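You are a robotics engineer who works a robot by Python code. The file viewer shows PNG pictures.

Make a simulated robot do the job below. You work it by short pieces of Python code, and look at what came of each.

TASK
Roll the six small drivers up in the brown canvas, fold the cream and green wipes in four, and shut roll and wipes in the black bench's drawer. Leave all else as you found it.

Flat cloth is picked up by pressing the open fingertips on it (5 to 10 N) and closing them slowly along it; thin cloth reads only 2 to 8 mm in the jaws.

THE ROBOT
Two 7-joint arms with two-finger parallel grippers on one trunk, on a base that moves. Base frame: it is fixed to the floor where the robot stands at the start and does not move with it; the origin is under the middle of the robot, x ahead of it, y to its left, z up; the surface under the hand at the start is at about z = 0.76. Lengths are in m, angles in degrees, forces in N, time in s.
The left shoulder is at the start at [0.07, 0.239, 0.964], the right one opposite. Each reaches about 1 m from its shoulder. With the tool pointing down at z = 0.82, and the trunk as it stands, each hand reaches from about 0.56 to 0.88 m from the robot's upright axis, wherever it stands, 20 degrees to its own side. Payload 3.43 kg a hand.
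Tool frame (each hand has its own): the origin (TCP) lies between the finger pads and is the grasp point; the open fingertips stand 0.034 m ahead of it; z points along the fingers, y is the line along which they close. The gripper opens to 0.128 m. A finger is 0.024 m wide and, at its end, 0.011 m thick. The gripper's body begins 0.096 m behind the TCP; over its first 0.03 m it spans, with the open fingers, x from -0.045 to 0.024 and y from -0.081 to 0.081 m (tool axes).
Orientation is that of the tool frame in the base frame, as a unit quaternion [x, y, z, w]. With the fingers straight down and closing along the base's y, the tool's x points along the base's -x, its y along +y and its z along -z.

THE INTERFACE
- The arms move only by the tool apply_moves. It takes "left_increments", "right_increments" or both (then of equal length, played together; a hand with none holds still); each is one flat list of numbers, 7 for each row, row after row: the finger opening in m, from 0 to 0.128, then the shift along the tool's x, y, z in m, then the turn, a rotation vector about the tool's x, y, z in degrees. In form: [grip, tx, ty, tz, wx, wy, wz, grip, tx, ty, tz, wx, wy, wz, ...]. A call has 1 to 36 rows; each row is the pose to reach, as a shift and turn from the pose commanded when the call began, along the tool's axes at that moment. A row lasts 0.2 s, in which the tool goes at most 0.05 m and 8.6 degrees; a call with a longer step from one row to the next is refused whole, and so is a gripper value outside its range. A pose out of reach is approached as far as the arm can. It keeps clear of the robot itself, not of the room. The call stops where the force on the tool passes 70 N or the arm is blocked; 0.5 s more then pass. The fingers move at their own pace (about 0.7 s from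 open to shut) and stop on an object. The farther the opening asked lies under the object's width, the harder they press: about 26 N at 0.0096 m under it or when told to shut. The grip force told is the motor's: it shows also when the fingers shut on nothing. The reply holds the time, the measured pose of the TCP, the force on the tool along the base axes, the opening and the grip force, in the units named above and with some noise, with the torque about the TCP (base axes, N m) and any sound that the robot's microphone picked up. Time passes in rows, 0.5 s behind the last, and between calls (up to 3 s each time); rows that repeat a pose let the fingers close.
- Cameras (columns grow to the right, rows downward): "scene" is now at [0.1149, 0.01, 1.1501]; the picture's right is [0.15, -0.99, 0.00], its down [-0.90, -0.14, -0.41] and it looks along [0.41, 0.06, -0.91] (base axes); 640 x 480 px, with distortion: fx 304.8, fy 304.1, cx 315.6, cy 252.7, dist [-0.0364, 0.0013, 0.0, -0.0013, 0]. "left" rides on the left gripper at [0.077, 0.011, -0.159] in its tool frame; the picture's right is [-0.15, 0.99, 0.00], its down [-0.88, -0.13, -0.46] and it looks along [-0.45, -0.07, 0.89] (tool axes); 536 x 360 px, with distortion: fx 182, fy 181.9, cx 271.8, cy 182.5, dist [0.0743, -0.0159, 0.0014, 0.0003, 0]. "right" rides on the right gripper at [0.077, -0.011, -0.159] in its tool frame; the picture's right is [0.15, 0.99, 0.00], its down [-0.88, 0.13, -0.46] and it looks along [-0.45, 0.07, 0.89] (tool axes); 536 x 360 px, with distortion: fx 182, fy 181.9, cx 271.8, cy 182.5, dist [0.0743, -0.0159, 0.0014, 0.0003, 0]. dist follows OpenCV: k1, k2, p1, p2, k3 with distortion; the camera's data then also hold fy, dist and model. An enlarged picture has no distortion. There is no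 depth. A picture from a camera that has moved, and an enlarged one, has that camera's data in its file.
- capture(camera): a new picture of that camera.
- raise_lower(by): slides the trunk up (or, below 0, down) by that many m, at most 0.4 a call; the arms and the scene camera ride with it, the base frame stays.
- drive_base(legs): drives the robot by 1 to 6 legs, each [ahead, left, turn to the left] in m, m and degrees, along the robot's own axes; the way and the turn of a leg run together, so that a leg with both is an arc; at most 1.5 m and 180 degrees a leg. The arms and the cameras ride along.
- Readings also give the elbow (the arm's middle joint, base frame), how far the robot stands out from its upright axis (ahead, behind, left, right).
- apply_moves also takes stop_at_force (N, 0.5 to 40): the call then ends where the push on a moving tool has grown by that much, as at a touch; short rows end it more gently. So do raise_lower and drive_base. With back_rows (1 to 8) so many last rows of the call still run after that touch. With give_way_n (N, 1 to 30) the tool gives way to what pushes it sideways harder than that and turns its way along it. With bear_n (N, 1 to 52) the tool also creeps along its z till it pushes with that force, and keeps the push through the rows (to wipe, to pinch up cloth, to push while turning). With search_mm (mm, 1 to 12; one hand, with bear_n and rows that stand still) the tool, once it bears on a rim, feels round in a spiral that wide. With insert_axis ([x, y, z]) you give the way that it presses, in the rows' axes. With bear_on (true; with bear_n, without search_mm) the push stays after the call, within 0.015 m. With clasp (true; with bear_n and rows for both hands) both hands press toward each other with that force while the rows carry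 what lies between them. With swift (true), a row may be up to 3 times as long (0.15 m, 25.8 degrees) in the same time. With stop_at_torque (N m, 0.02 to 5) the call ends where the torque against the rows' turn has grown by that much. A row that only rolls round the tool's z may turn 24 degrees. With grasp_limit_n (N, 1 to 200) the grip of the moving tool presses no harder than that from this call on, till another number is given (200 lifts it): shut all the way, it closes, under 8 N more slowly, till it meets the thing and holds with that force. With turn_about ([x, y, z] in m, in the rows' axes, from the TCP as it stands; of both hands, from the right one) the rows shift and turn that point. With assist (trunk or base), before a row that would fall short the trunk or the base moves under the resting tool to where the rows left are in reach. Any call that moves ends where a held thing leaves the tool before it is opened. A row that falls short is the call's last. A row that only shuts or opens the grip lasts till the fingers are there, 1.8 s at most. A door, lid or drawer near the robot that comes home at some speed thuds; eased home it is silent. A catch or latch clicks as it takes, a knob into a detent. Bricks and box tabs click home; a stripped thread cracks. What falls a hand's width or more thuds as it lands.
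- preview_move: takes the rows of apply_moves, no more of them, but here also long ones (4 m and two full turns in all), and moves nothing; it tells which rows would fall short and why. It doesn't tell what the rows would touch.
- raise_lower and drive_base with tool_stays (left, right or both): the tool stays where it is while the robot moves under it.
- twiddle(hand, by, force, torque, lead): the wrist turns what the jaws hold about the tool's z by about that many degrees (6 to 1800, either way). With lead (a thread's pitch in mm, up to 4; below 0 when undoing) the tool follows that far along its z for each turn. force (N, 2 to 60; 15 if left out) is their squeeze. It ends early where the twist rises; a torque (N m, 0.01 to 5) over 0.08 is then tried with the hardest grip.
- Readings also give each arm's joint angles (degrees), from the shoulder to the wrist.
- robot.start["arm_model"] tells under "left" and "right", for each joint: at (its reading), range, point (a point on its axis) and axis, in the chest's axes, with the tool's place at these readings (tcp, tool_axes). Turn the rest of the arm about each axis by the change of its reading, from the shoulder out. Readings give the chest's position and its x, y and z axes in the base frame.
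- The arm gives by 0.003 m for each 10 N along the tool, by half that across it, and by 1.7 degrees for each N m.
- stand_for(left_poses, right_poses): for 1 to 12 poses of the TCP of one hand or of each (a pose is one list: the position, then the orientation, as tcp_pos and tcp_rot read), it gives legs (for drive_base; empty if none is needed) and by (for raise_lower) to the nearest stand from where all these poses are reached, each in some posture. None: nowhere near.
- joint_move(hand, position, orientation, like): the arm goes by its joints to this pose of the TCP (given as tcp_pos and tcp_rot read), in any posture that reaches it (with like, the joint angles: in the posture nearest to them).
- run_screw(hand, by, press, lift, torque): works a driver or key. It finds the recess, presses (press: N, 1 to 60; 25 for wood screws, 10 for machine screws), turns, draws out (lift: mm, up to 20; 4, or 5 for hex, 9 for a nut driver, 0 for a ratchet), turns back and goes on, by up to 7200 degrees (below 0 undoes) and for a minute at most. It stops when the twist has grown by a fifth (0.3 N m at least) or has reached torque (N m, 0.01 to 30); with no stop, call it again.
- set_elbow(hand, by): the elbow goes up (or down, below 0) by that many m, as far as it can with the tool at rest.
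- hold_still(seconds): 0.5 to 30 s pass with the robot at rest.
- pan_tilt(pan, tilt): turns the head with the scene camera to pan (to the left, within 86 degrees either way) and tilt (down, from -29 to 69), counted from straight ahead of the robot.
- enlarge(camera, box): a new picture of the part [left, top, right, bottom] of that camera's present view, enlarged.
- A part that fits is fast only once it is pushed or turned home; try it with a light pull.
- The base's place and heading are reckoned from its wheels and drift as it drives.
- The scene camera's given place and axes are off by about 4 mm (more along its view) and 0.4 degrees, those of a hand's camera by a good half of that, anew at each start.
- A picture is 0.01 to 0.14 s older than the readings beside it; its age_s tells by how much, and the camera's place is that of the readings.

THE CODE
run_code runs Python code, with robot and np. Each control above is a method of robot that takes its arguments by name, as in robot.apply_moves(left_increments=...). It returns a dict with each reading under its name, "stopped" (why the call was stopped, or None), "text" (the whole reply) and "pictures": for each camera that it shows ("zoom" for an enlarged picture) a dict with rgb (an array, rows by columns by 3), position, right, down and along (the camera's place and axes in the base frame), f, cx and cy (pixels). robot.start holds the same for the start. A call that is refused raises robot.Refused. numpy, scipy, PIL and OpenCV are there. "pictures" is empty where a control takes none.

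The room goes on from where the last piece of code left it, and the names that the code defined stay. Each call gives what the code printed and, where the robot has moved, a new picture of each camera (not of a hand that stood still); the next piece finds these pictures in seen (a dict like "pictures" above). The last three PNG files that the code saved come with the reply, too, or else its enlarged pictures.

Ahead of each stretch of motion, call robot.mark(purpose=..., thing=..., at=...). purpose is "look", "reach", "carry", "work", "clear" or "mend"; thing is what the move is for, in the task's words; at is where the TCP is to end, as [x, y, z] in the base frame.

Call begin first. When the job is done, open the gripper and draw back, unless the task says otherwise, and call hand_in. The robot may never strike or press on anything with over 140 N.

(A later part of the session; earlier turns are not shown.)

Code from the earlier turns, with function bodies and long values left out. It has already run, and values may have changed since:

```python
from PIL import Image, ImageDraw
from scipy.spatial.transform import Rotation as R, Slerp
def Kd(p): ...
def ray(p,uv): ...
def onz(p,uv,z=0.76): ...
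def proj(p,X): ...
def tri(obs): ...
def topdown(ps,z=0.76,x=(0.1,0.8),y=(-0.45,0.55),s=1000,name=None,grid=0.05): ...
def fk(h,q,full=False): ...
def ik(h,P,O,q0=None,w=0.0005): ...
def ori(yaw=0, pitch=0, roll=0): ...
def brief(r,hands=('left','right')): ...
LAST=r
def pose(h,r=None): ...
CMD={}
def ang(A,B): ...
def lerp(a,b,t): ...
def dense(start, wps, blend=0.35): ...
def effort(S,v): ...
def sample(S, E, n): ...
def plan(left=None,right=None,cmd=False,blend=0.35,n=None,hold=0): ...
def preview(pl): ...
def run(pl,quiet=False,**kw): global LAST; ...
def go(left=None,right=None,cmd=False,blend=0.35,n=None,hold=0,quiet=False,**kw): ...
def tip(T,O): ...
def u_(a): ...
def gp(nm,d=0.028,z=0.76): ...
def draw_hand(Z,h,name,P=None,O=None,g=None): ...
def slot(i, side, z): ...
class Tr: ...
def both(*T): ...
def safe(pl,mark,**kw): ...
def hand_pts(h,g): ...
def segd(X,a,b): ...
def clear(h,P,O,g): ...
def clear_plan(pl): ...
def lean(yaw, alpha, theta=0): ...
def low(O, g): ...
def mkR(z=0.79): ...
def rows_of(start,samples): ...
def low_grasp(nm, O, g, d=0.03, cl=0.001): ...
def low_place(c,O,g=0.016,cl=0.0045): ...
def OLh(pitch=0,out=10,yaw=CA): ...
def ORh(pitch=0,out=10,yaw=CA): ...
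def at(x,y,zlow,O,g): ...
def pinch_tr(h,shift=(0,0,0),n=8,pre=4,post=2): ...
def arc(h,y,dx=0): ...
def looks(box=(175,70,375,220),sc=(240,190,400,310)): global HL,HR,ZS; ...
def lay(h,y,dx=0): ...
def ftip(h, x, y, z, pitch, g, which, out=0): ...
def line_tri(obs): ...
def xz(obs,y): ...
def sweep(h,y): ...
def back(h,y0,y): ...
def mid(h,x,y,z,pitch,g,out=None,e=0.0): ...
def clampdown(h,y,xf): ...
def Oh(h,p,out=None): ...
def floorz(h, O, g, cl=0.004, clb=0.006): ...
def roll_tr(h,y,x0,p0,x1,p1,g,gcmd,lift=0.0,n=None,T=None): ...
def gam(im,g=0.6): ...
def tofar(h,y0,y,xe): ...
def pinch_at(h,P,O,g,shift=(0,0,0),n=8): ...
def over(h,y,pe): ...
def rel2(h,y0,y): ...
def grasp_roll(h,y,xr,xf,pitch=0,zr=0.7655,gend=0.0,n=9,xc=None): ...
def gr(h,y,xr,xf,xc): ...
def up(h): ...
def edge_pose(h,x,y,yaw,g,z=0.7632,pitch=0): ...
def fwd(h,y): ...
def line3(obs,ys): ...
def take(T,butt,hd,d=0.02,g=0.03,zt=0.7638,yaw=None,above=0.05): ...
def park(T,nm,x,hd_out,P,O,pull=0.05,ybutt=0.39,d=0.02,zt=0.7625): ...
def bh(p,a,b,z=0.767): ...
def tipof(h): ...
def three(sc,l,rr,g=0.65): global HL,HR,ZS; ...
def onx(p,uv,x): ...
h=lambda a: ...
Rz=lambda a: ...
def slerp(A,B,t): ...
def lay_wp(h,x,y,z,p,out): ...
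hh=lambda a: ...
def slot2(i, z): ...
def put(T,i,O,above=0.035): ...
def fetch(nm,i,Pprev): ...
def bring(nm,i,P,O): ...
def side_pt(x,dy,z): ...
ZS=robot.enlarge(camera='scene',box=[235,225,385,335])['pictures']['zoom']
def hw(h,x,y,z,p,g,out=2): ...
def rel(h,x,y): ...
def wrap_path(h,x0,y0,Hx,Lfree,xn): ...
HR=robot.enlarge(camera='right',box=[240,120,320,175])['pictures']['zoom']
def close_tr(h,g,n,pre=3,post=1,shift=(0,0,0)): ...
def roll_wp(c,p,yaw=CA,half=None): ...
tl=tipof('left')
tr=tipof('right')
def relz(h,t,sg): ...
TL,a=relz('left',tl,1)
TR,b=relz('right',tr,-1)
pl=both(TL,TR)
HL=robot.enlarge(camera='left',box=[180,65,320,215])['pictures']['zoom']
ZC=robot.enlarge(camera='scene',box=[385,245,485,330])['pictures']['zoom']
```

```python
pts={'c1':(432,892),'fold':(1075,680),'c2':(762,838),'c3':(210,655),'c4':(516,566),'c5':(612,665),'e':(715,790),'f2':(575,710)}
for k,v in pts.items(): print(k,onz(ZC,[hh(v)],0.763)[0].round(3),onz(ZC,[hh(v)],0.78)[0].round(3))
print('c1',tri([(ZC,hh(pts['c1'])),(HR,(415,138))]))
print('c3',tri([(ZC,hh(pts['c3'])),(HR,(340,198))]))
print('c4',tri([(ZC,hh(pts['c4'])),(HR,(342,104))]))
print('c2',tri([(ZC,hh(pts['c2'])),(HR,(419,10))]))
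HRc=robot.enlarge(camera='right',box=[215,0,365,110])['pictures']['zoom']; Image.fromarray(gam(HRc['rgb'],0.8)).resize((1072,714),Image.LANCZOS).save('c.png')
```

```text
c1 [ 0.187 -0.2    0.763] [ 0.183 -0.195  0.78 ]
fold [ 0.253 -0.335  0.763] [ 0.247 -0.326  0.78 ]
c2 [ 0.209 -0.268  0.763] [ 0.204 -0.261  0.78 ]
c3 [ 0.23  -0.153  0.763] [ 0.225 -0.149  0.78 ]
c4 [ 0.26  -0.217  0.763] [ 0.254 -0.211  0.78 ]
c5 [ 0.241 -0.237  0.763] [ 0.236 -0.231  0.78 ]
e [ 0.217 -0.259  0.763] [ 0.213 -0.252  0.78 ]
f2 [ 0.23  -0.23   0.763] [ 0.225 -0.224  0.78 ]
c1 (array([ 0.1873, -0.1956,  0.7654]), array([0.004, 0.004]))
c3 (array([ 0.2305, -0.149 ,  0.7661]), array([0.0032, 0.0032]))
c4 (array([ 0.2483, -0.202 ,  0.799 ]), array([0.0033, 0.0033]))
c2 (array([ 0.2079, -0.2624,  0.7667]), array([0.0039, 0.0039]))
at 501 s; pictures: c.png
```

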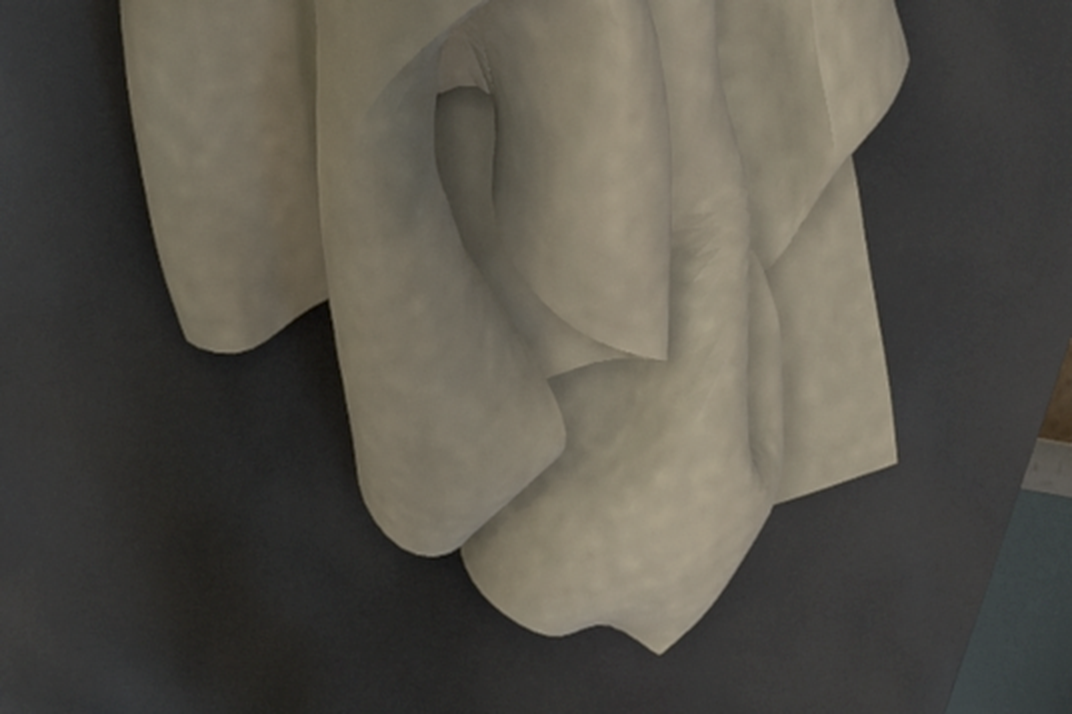

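```python
Oc2=ori(-57)
TR=Tr('right').to([(tip((0.215,-0.265,0.86),Oc2),Oc2,0.03)])
TL=Tr('left').to([(tip((0.30,0.10,0.90),OLh(0,10,10)),OLh(0,10,10),0.03)],n=len(TR.sm))
pl=both(TL,TR); clear_plan(pl)
r=safe(pl,('reach','corner of the cream wipe','right'))
HR=robot.enlarge(camera='right',box=[170,90,380,230])['pictures']['zoom']; Image.fromarray(gam(HR['rgb'],0.7)).resize((1072,714),Image.LANCZOS).save('c.png')
```

```text
clear left {'wall': 0.2298, 'rail': 0.1753, 'table': 0.1379}
 clear right {'wall': 0.3402, 'rail': 0.2735, 'table': 0.1}
 hand-hand 0.253
preview 20 rows: right hand would fall short: row 12, 13, 14, 15, 16, 17, 18, 19, 20 (row 12: joint 4 at its end (1 is at the shoulder); short by 0.011 m and 8.0 degrees; the last pose is in reach with the trunk moved by 0.05 m; with assist the robot looks for a place from which the rows are in reach)
NOT RUN
at 501 s; pictures: scene, c.png
```

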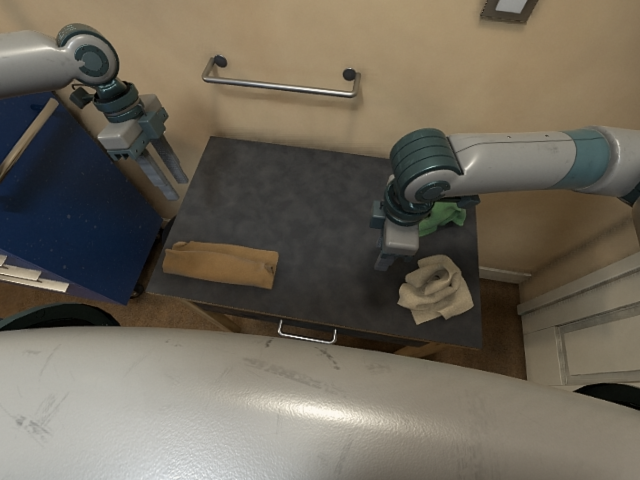

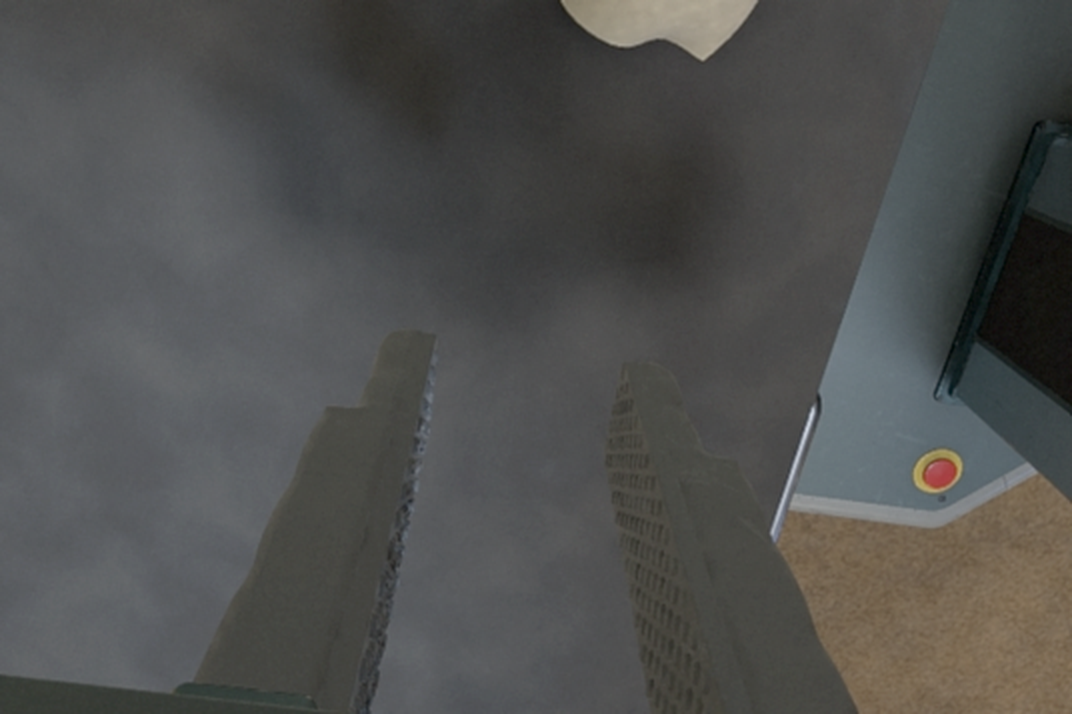

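```python
HLf=robot.capture(camera='left')['pictures']['left']; HRf=robot.capture(camera='right')['pictures']['right']
print(LAST['text'][-700:])
print('stool',onz(HLf,[(57,100),(55,123),(18,48)],0.0))
print('right',onz(HRf,[(460,265),(535,20),(478,3)],0.0))
for p in (HLf,HRf): p['rgb']=gam(p['rgb'],0.7)
topdown(HLf,0.0,(-1.6,0.8),(-1.2,1.2),350,'a.png',grid=0.2); topdown(HRf,0.0,(-1.6,0.8),(-1.2,1.2),350,'b.png',grid=0.2);
```

```text
p_pos: [0.2817, -0.0801, 0.9342]
right_tcp_rot: [0.708, -0.706, -0.002, 0.002]
right_force: [-0.1, 1.7, 2.4]
right_torque: [-0.32, -0.02, -0.06]
right_opening: 0.0389
right_grasp_force: 0.0
right_joint angles: [71.4, 28.3, -91.6, 134.8, 71.1, -94.0, 16.1]
right_elbow: [0.342, -0.413, 1.158]
left joints allow a turn about the tool's z of: [120.0, -220.0]
right joints allow a turn about the tool's z of: [160.0, -200.0]
trunk travel left (down, up): [-0.764, 0.176]
robot x, y, heading: [-0.1001, 0.0011, 0.3]
stands out: [0.57, 0.3, 0.7, 0.48]
chest position: [-0.0956, 0.0014, 1.2839]
chest axes: [[1.0, 0.0022, -0.0036], [-0.0022, 1.0, -0.0012], [0.0036, 0.0012, 1.0]]
head pan, tilt: [8.8, 65.4]
stool [[-1.1954  0.3424  0.    ]
 [-1.3632  0.2058  0.    ]
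 [-1.1748  0.6121  0.    ]]
right [[-1.4162  0.9137  0.    ]
 [-0.8153 -0.5689  0.    ]
 [-0.5336 -0.5852  0.    ]]
at 501 s; pictures: a.png, b.png
```

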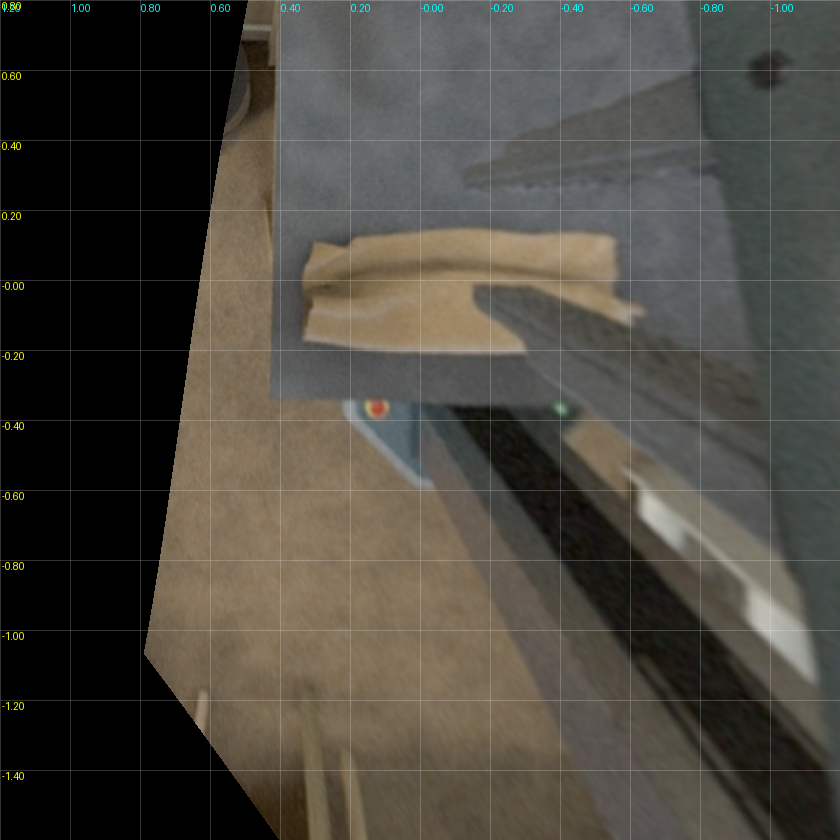

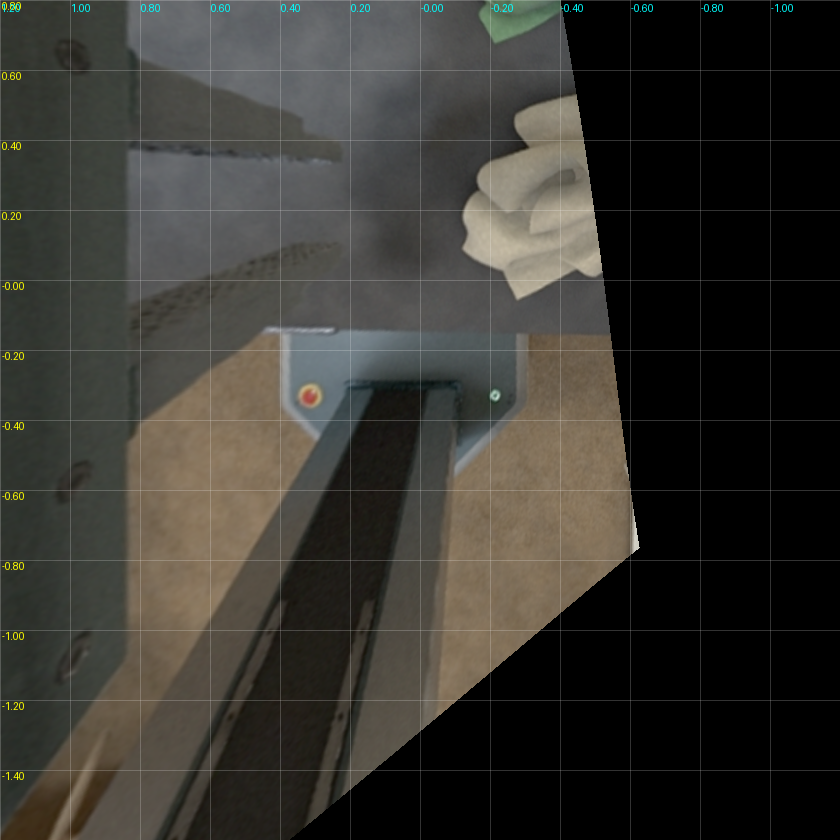

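```python
robot.mark(purpose='reach',thing='corner of the cream wipe',at=[0.215,-0.265,0.894])
r=robot.drive_base(legs=[[-0.10,0,0]]); LAST={**LAST,**r}; brief(LAST,['left','right'])
for h_ in ('left','right'): CMD[h_]=pose(h_)
TR=Tr('right').to([(tip((0.215,-0.265,0.86),Oc2),Oc2,0.03)])
TL=Tr('left').to([(tip((0.27,0.10,0.90),OLh(0,10,10)),OLh(0,10,10),0.03)],n=len(TR.sm))
pl=both(TL,TR); clear_plan(pl)
r=safe(pl,('reach','corner of the cream wipe','right'))
HR=robot.enlarge(camera='right',box=[170,90,380,230])['pictures']['zoom']; Image.fromarray(gam(HR['rgb'],0.7)).resize((1072,714),Image.LANCZOS).save('c.png')
```

```text
t 503.0 stopped None base [-0.2005, 0.002, 0.3] chest [-0.1952, 0.0013, 1.2839]
  left [0.2657, 0.3663, 0.9626] [0.697, 0.706, -0.123, -0.001] F [0.5, -0.8, -1.0] open 0.0392 g 0.1 q [90.0, 68.0, -104.8, 115.1, 97.9, -76.2, -45.0] elb [0.057, 0.625, 1.276]
  right [0.1823, -0.0802, 0.9341] [0.708, -0.706, -0.002, 0.003] F [0.1, 1.2, 2.3] open 0.0389 g 0.1 q [71.5, 28.4, -91.6, 134.7, 71.2, -94.0, 16.0] elb [0.242, -0.413, 1.159]
 clear left {'wall': 0.3268, 'rail': 0.2704, 'table': 0.1379}
 clear right {'wall': 0.3982, 'rail': 0.3656, 'table': 0.1}
 hand-hand 0.247
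preview 20 rows: every row is in reach
t 508.0 stopped None base [-0.2005, 0.002, 0.3] chest [-0.1961, -0.0008, 1.2836]
  left [0.2677, 0.1051, 0.9344] [0.641, 0.763, -0.053, 0.067] F [0.0, -0.4, 0.3] open 0.0302 g 0.1 q [84.3, 37.2, -103.6, 125.8, 73.8, -69.5, 10.9] elb [0.226, 0.474, 1.241]
  right [0.2139, -0.266, 0.8937] [0.476, 0.88, 0.001, -0.002] F [-6.6, 7.6, 2.1] open 0.03 g 0.0 q [52.1, 56.6, -72.8, 133.1, 65.0, -92.3, 129.8] elb [0.083, -0.579, 1.131]
   err left [-1.3 -0.7  0.9] 0.4
   err right [-1.1 -1.  -0.3] 0.3
    ["left joints allow a turn about the tool's z of: [190.0, -170.0]", "right joints allow a turn about the tool's z of: [50.0, -310.0]"]
at 508 s; pictures: scene, right, left, c.png
```

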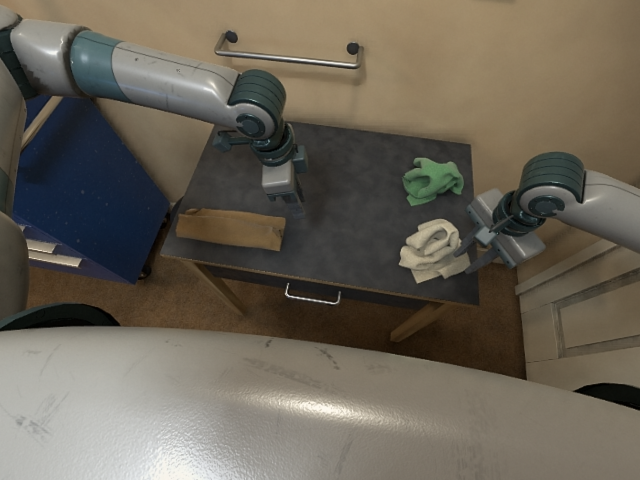

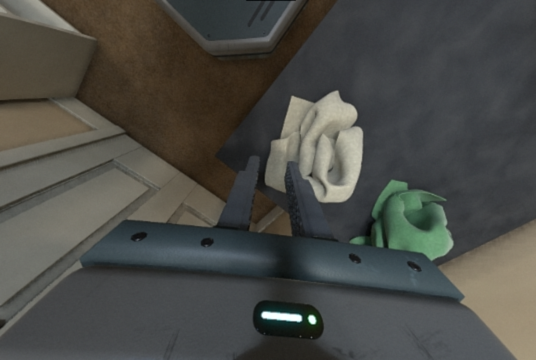

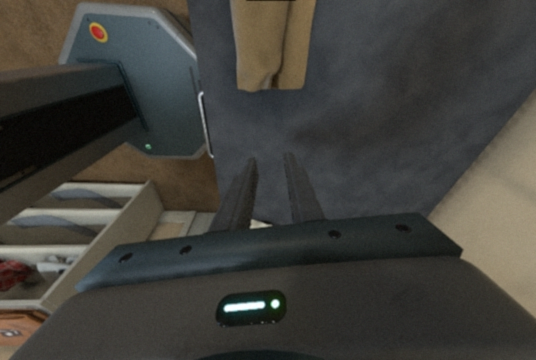

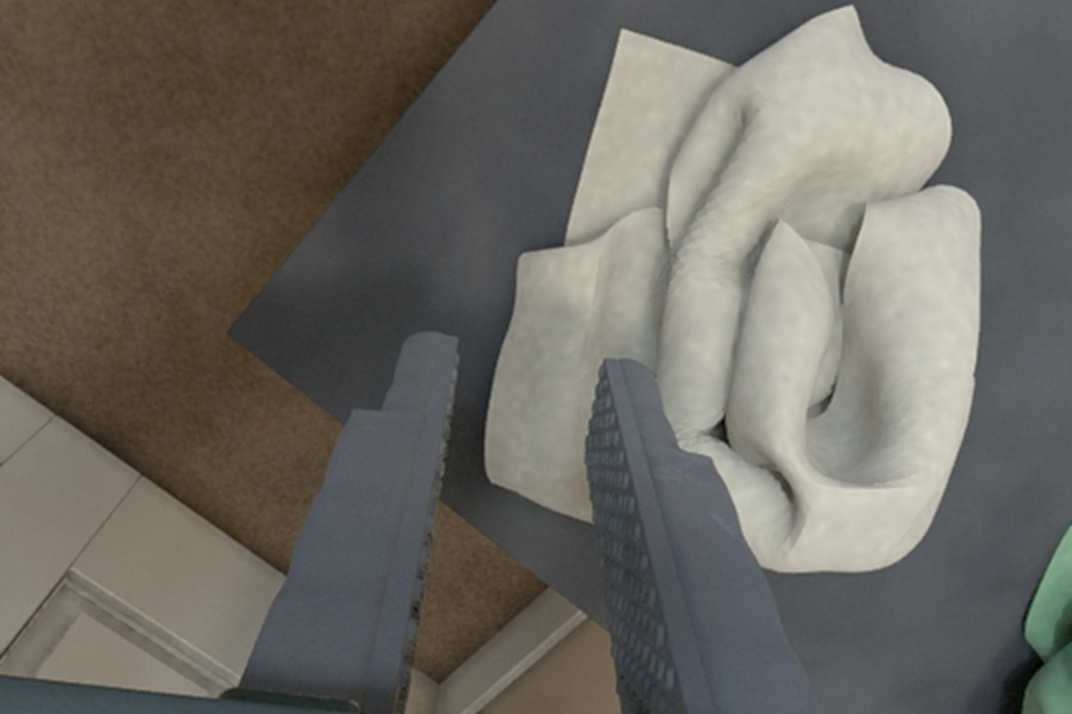

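```python
ZC=robot.enlarge(camera='scene',box=[395,235,475,290])['pictures']['zoom']; Image.fromarray(gam(ZC['rgb'],0.7)).resize((1280,960),Image.LANCZOS).save('a.png')
HR2=robot.enlarge(camera='right',box=[255,120,315,165])['pictures']['zoom']; Image.fromarray(gam(HR2['rgb'],0.8)).resize((1072,714),Image.LANCZOS).save('c.png')
```

```text
at 508 s; pictures: a.png, c.png
```

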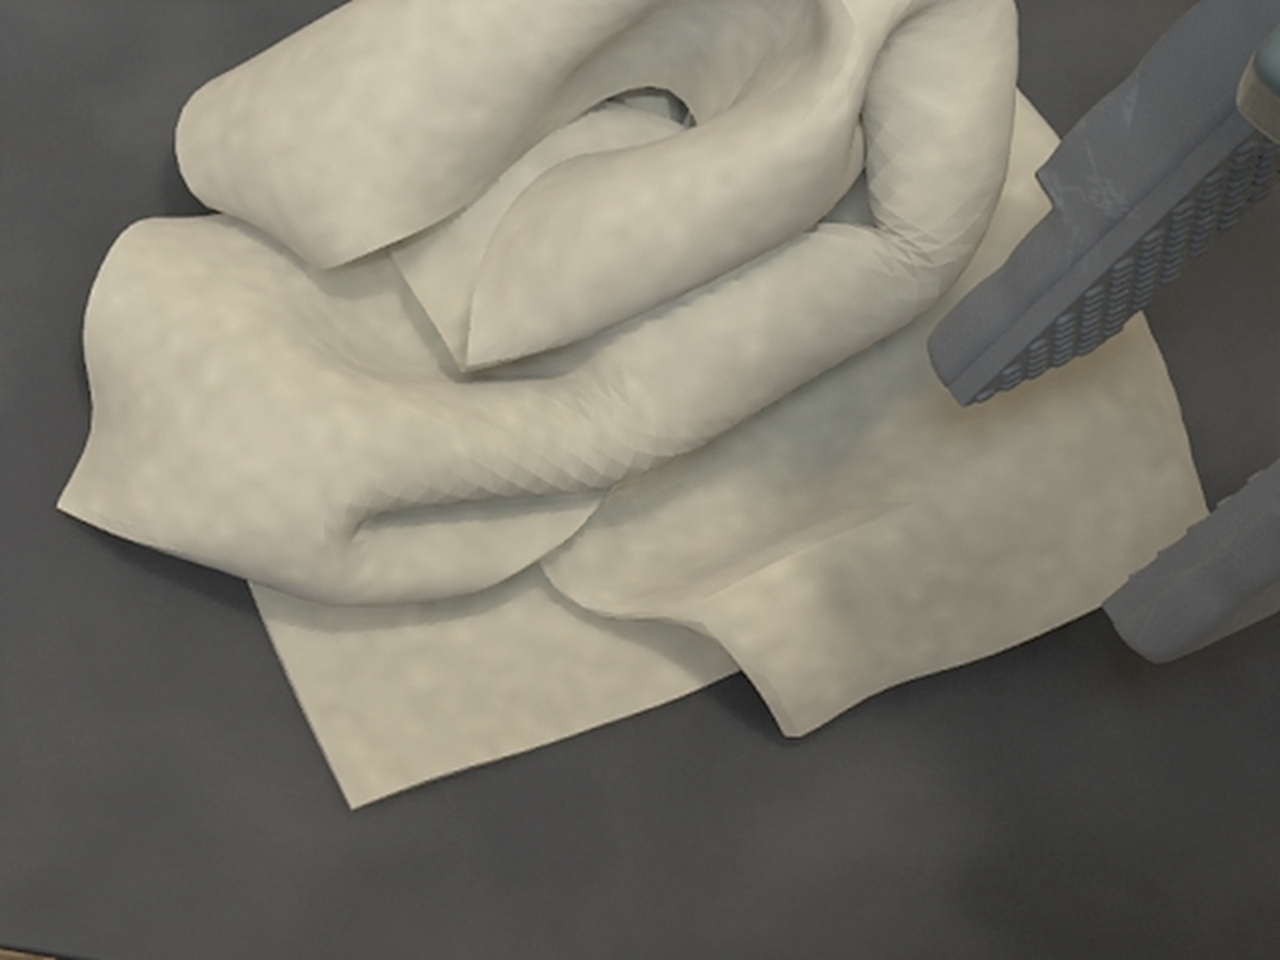

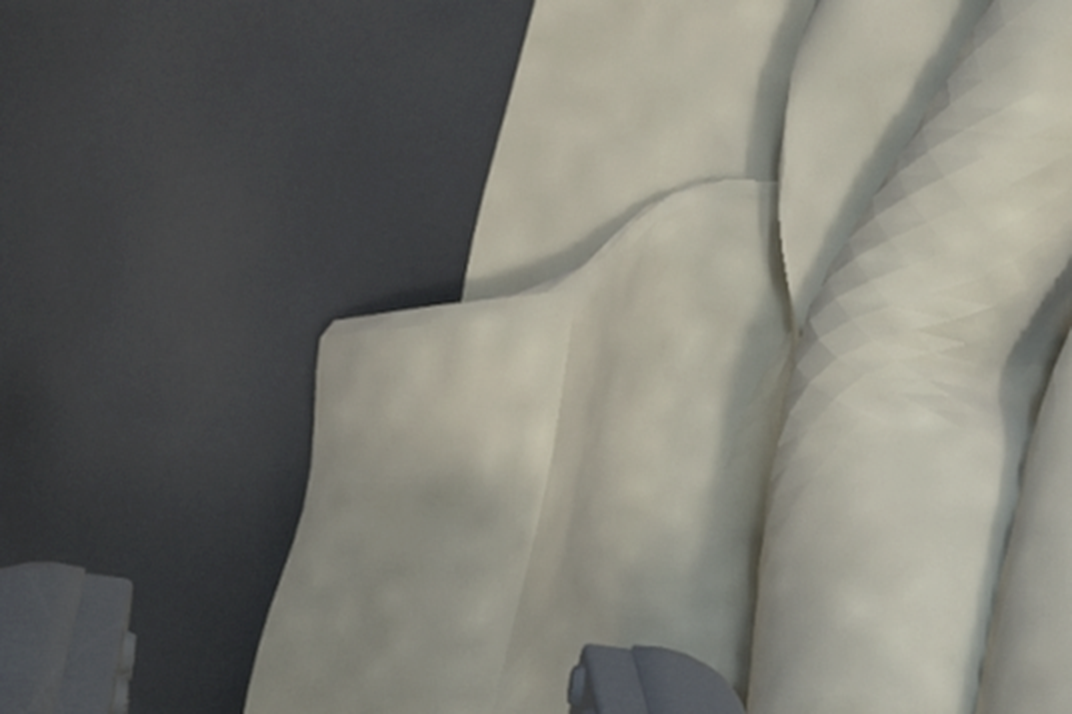

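```python
print('c2',tri([(ZC,hh((792,736))),(HR2,hh((325,325)))]))
print('ridge',tri([(ZC,hh((700,625))),(HR2,hh((570,280)))]))
print('c1',tri([(ZC,hh((352,808))),(HR,hh((622,30)))]), onz(ZC,[hh((352,808))],0.762), onz(HR,[hh((622,30))],0.762))
print('c2 on z',onz(ZC,[hh((792,736)),hh((1100,608)),hh((740,672))],0.764),onz(HR2,[hh((325,325)),hh((248,700)),hh((463,300))],0.764))
print('finger check',proj(HR2,np.array([tipof('right')])), tipof('right'))
```

```text
c2 (array([ 0.209 , -0.2631,  0.769 ]), array([0.0019, 0.0019]))
ridge (array([ 0.219 , -0.2424,  0.7862]), array([0.003, 0.003]))
c1 (array([ 0.1891, -0.198 ,  0.7631]), array([0.0018, 0.0018])) [[ 0.1881 -0.1994  0.762 ]] [[ 0.1906 -0.1967  0.762 ]]
c2 on z [[ 0.2099 -0.2665  0.764 ]
 [ 0.2392 -0.3149  0.764 ]
 [ 0.2194 -0.2586  0.764 ]] [[ 0.211  -0.2625  0.764 ]
 [ 0.2313 -0.2977  0.764 ]
 [ 0.2195 -0.2515  0.764 ]]
finger check [[161.5088 361.4957]] [ 0.2138 -0.2659  0.8597]
at 508 s; pictures: none, as the robot has not moved
```

```python
Oc2=ori(-59); e1=u_(-59); nn=u_(31)
c=np.array([0.2095,-0.2645,0.766])+0.012*e1+0.002*nn
TR=Tr('right').to([(tip(c+[0,0,0.03],Oc2),Oc2,0.034),(tip(c,Oc2),Oc2,0.034,0.4)])
r=safe(both(TR),('reach','corner of the cream wipe','right'))
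HR=robot.enlarge(camera='right',box=[220,110,340,200])['pictures']['zoom']; Image.fromarray(gam(HR['rgb'],0.8)).save('b.png')
```

```text
preview 5 rows: every row is in reach
t 509.5 stopped None base [-0.2004, 0.002, 0.3] chest [-0.1961, -0.0009, 1.2846]
  right [0.2176, -0.2736, 0.8001] [0.494, 0.87, 0.0, 0.002] F [-6.2, 7.4, 2.3] open 0.0329 g 0.0 q [44.3, 55.0, -77.3, 124.1, 54.3, -83.3, 127.7] elb [0.066, -0.572, 1.096]
   err right [0.2 0.2 0.1] 0.3
    ["right joints allow a turn about the tool's z of: [50.0, -320.0]"]
at 509 s; pictures: scene, right, b.png
```

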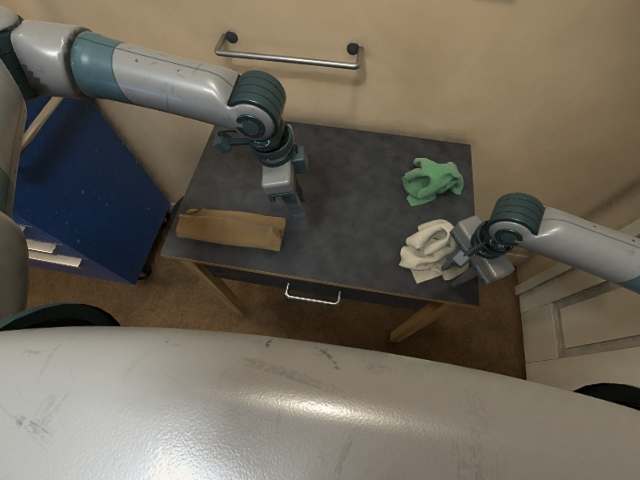

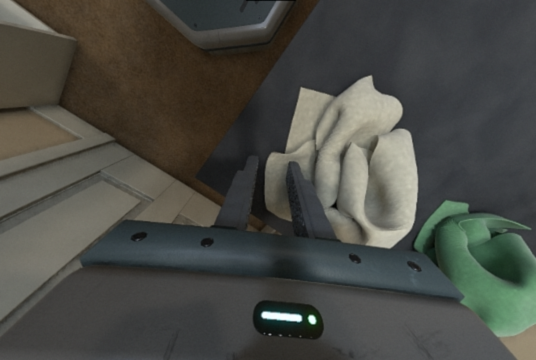

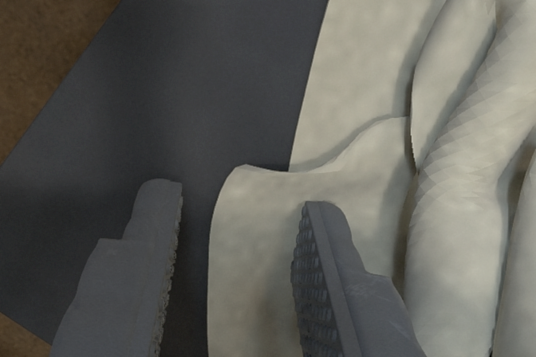

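```python
HR=robot.enlarge(camera='right',box=[255,140,300,175])['pictures']['zoom']; Image.fromarray(gam(HR['rgb'],0.9)).resize((1072,714),Image.LANCZOS).save('b.png')
ZC=robot.enlarge(camera='scene',box=[410,250,470,290])['pictures']['zoom']; Image.fromarray(gam(ZC['rgb'],0.7)).resize((1280,960),Image.LANCZOS).save('a.png')
HL=robot.enlarge(camera='left',box=[235,200,295,240])['pictures']['zoom']; Image.fromarray(gam(HL['rgb'],0.7)).save('c.png')
```

```text
at 509 s; pictures: b.png, a.png, c.png
```

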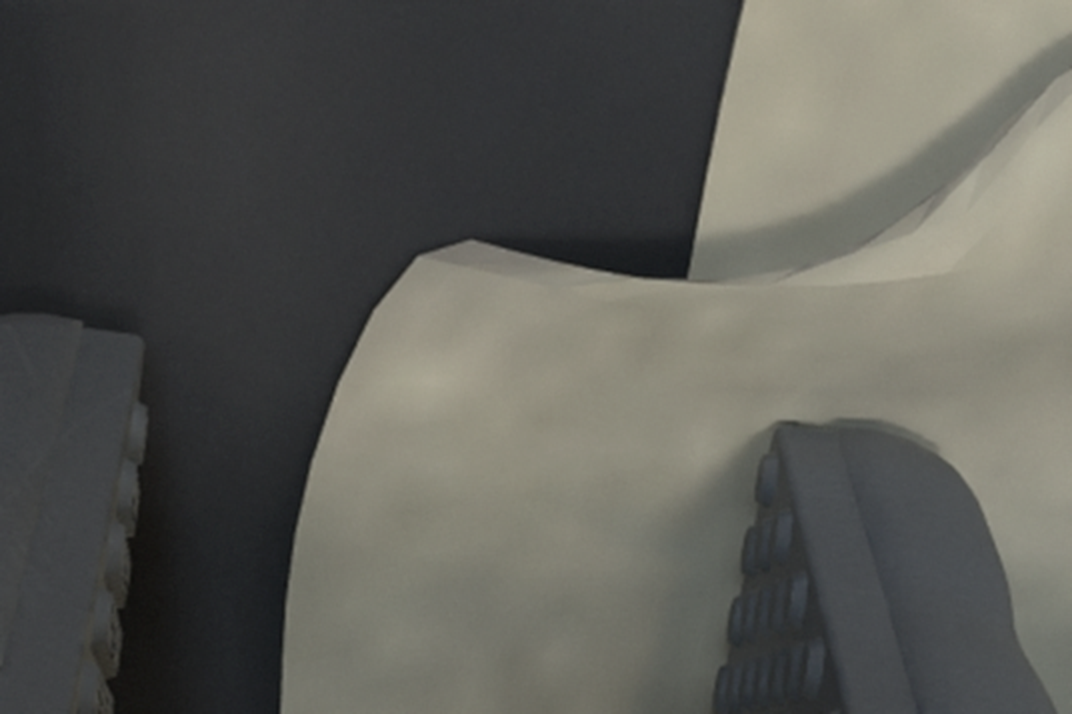

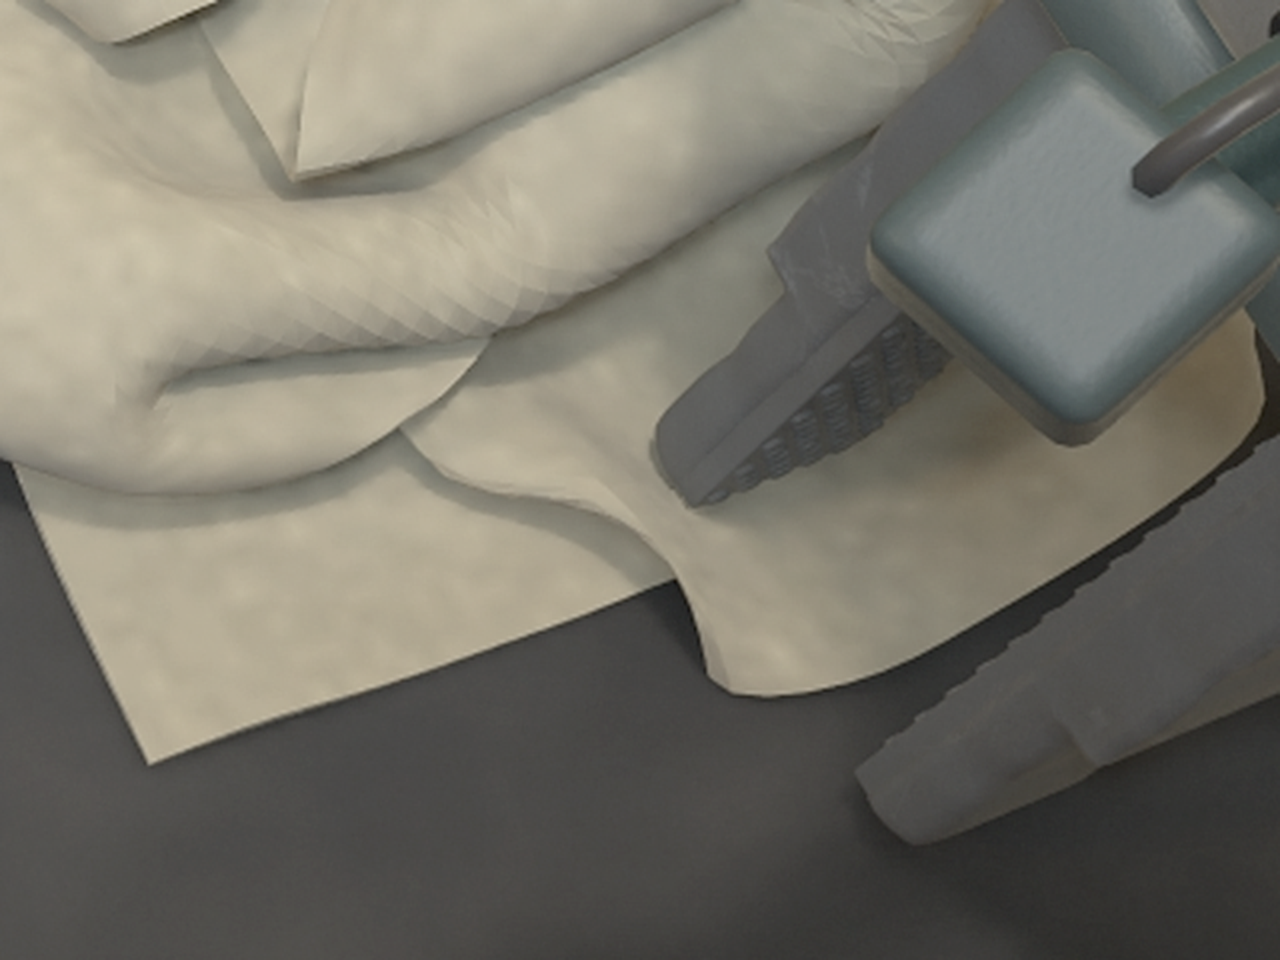

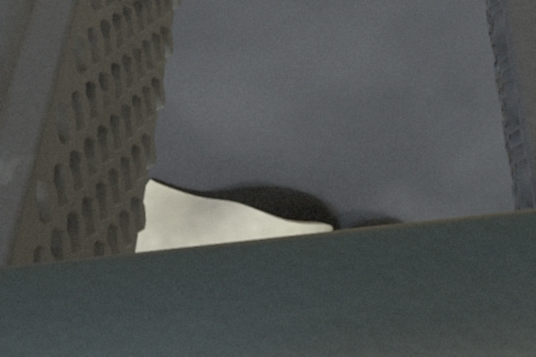

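```python
Oc1=ori(-63); e1=u_(-63); nn=u_(27)
c=np.array([0.1892,-0.198,0.7642])+0.0135*e1+0.007*nn
P0,_=pose('right')
TR=Tr('right',cmd=True).to([(P0+[0,0,0.03],Oc2,0.034),(tip(c+[0,0,0.03],Oc1),Oc1,0.03),(tip(c,Oc1),Oc1,0.03,0.4)])
r=safe(both(TR),('reach','corner of the cream wipe','right'))
HR=robot.enlarge(camera='right',box=[220,110,340,200])['pictures']['zoom']; a=gam(HR['rgb'],0.8)
r=safe(both(pinch_tr('right',0.012*nn,n=6,pre=3,post=2)),('reach','corner of the cream wipe','right'),bear_n=6,grasp_limit_n=16)
HR=robot.enlarge(camera='right',box=[220,110,340,200])['pictures']['zoom']; Image.fromarray(np.vstack([a,gam(HR['rgb'],0.8)])).save('b.png')
print(tipof('right'))
```

```text
preview 5 rows: every row is in reach
t 511.0 stopped None base [-0.2005, 0.002, 0.3] chest [-0.196, -0.0004, 1.2831]
  right [0.2022, -0.206, 0.7982] [0.524, 0.852, 0.002, 0.002] F [-7.4, 7.7, 2.6] open 0.03 g 0.0 q [43.8, 46.5, -78.3, 126.4, 51.1, -89.5, 140.1] elb [0.096, -0.528, 1.058]
   err right [0.6 0.9 0. ] 0.4
    ["right joints allow a turn about the tool's z of: [60.0, -340.0]"]
preview 11 rows: every row is in reach
t 513.4 stopped None base [-0.2005, 0.002, 0.3] chest [-0.1965, -0.0005, 1.2831]
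  right [0.2116, -0.2008, 0.7971] [0.524, 0.852, -0.003, 0.003] F [-8.5, 6.9, 6.2] open 0.0 g 9.4 q [44.3, 45.1, -78.0, 124.6, 51.7, -90.2, 139.5] elb [0.103, -0.52, 1.056]
   err right [-1.3 -0.2 -1.1] 0.6
    ["right joints allow a turn about the tool's z of: [60.0, -340.0]"]
[ 0.2117 -0.2011  0.7631]
at 513 s; pictures: scene, right, b.png
```

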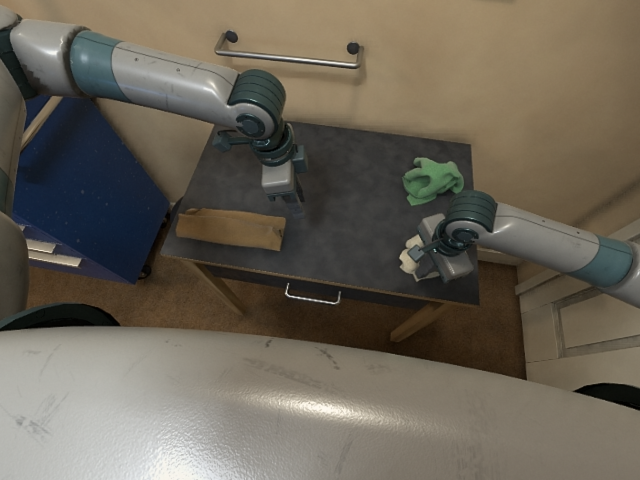

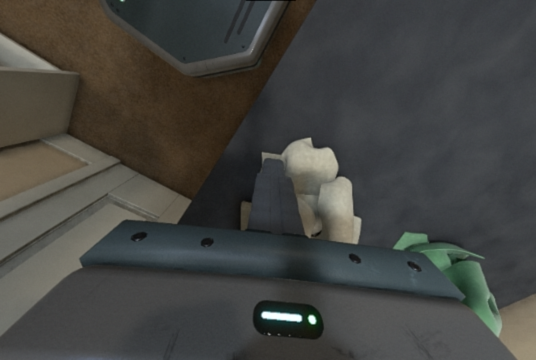

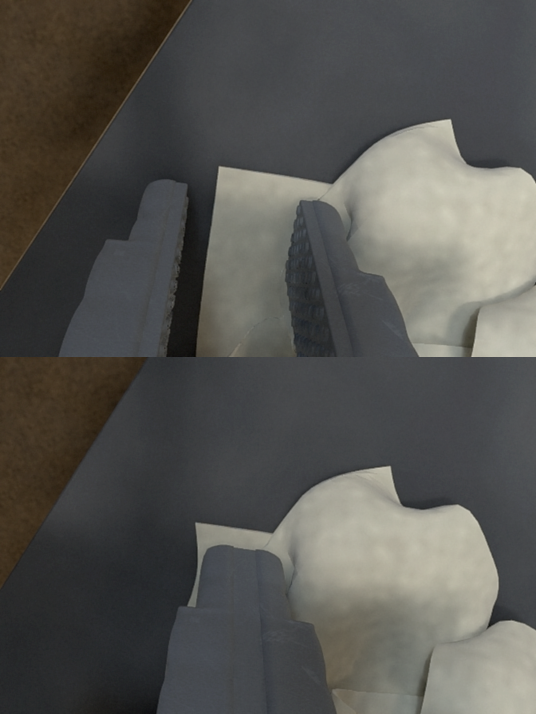

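```python
def tilt_toward(O,n,deg):
    # fingers point toward horizontal direction n by deg (the finger on the -n side goes lower)
    ax=np.cross([0,0,-1.0],n); return R.from_rotvec(ax/np.linalg.norm(ax)*np.radians(deg)).as_matrix()@O
Ot=tilt_toward(Oc1,nn,5); print(Ot[:,2], (Ot[:,1]*np.sign(Ot[:,1]@nn)))
c=np.array([0.1892,-0.198,0.7630])+0.012*e1+0.0035*nn
P0,O0=pose('right')
TR=Tr('right').to([(P0+[0,0,0.012],O0,0.004),(tip(c+[0,0,0.012],Ot),Ot,0.028)],n=4).to([(tip(c,Ot),Ot,0.028,0.4)],n=2)
r=safe(both(TR),('mend','corner of the cream wipe','right'))
HR=robot.enlarge(camera='right',box=[235,130,315,185])['pictures']['zoom']; Image.fromarray(gam(HR['rgb'],0.8)).save('b.png'); print(tipof('right'))
```

```text
[ 0.0777  0.0396 -0.9962] [0.8876 0.4523 0.0872]
preview 6 rows: every row is in reach
t 515.0 stopped None base [-0.2004, 0.002, 0.3] chest [-0.1963, -0.0006, 1.2831]
  right [0.1962, -0.2088, 0.7964] [0.524, 0.85, 0.041, 0.021] F [-6.5, 7.6, 3.3] open 0.0278 g 0.1 q [40.8, 49.2, -77.7, 129.5, 45.5, -85.7, 140.6] elb [0.075, -0.542, 1.058]
   err right [ 1.1 -0.4 -0.5] 0.6
    ["right joints allow a turn about the tool's z of: [70.0, -350.0]"]
[ 0.1989 -0.2072  0.7625]
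at 515 s; pictures: scene, right, b.png
```

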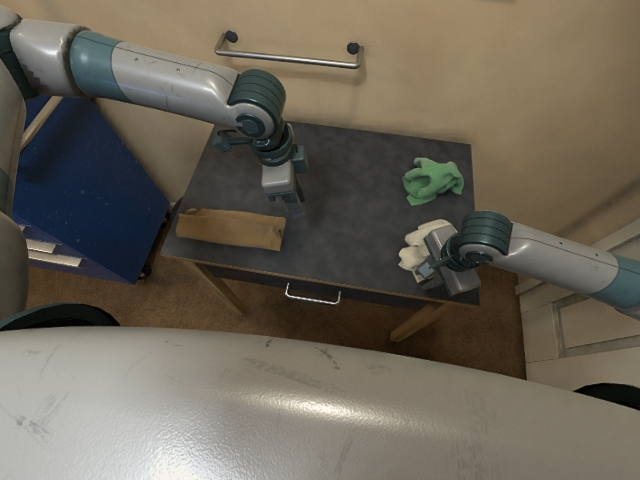

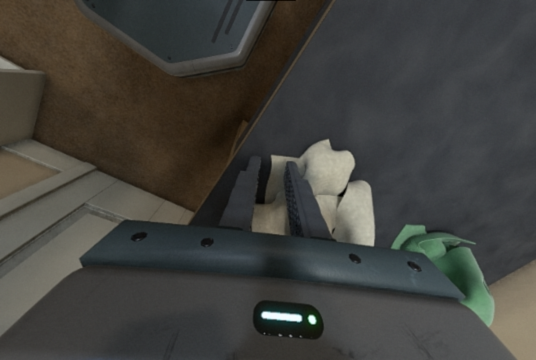

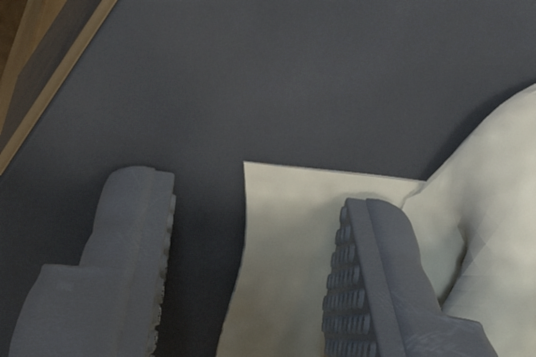

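```python
r=safe(both(pinch_tr('right',0.012*nn,n=7,pre=4,post=2)),('reach','corner of the cream wipe','right'),bear_n=9,grasp_limit_n=16)
HR=robot.enlarge(camera='right',box=[235,130,315,185])['pictures']['zoom']; Image.fromarray(gam(HR['rgb'],0.8)).save('b.png'); print(tipof('right'))
```

```text
preview 13 rows: every row is in reach
t 517.8 stopped None base [-0.2004, 0.002, 0.3] chest [-0.1971, -0.0006, 1.2831]
  right [0.2059, -0.2033, 0.7957] [0.521, 0.853, 0.036, 0.021] F [-10.1, 5.3, 7.6] open 0.0 g 20.3 q [41.6, 47.7, -77.5, 127.7, 46.4, -86.5, 139.6] elb [0.084, -0.534, 1.055]
   err right [-1.   0.1 -0.7] 0.7
    ["right joints allow a turn about the tool's z of: [70.0, -350.0]"]
[ 0.2084 -0.202   0.7618]
at 518 s; pictures: scene, right, b.png
```

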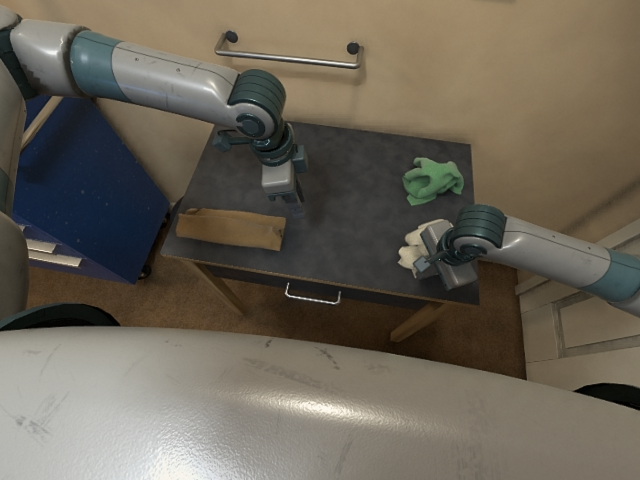

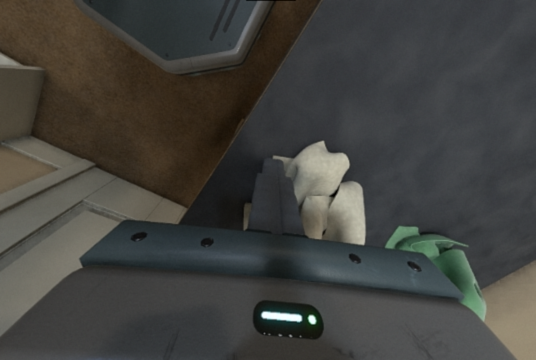

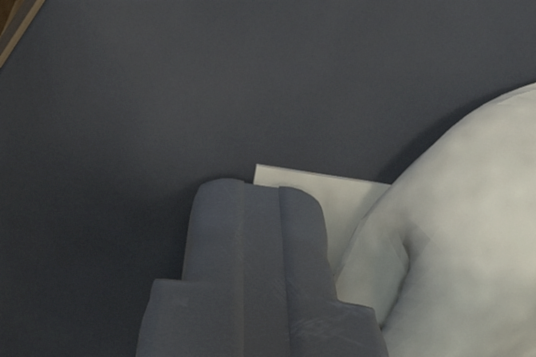

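```python
P0,O0=pose('right')
O3=ori(-40)
TR=Tr('right').to([(P0+[0,0,0.03],O0,0.004),(tip((0.225,-0.165,0.85),O3),O3,0.04)])
r=safe(both(TR),('mend','corner of the cream wipe','right'))
three((385,205,485,290),None,(190,80,370,210),g=0.75)
Image.open('c.png').resize((1072,714),Image.LANCZOS).save('c.png')
```

```text
preview 5 rows: every row is in reach
t 519.3 stopped None base [-0.2005, 0.002, 0.3] chest [-0.1958, -0.0003, 1.2846]
  right [0.2252, -0.1652, 0.8828] [0.344, 0.939, 0.004, 0.003] F [-5.7, 6.3, 1.4] open 0.04 g 0.0 q [54.7, 41.3, -77.5, 129.9, 61.7, -97.0, 124.2] elb [0.155, -0.497, 1.092]
   err right [ 0.2 -0.2 -1.2] 0.6
    ["right joints allow a turn about the tool's z of: [60.0, -310.0]"]
at 519 s; pictures: scene, right, a.png, c.png
```

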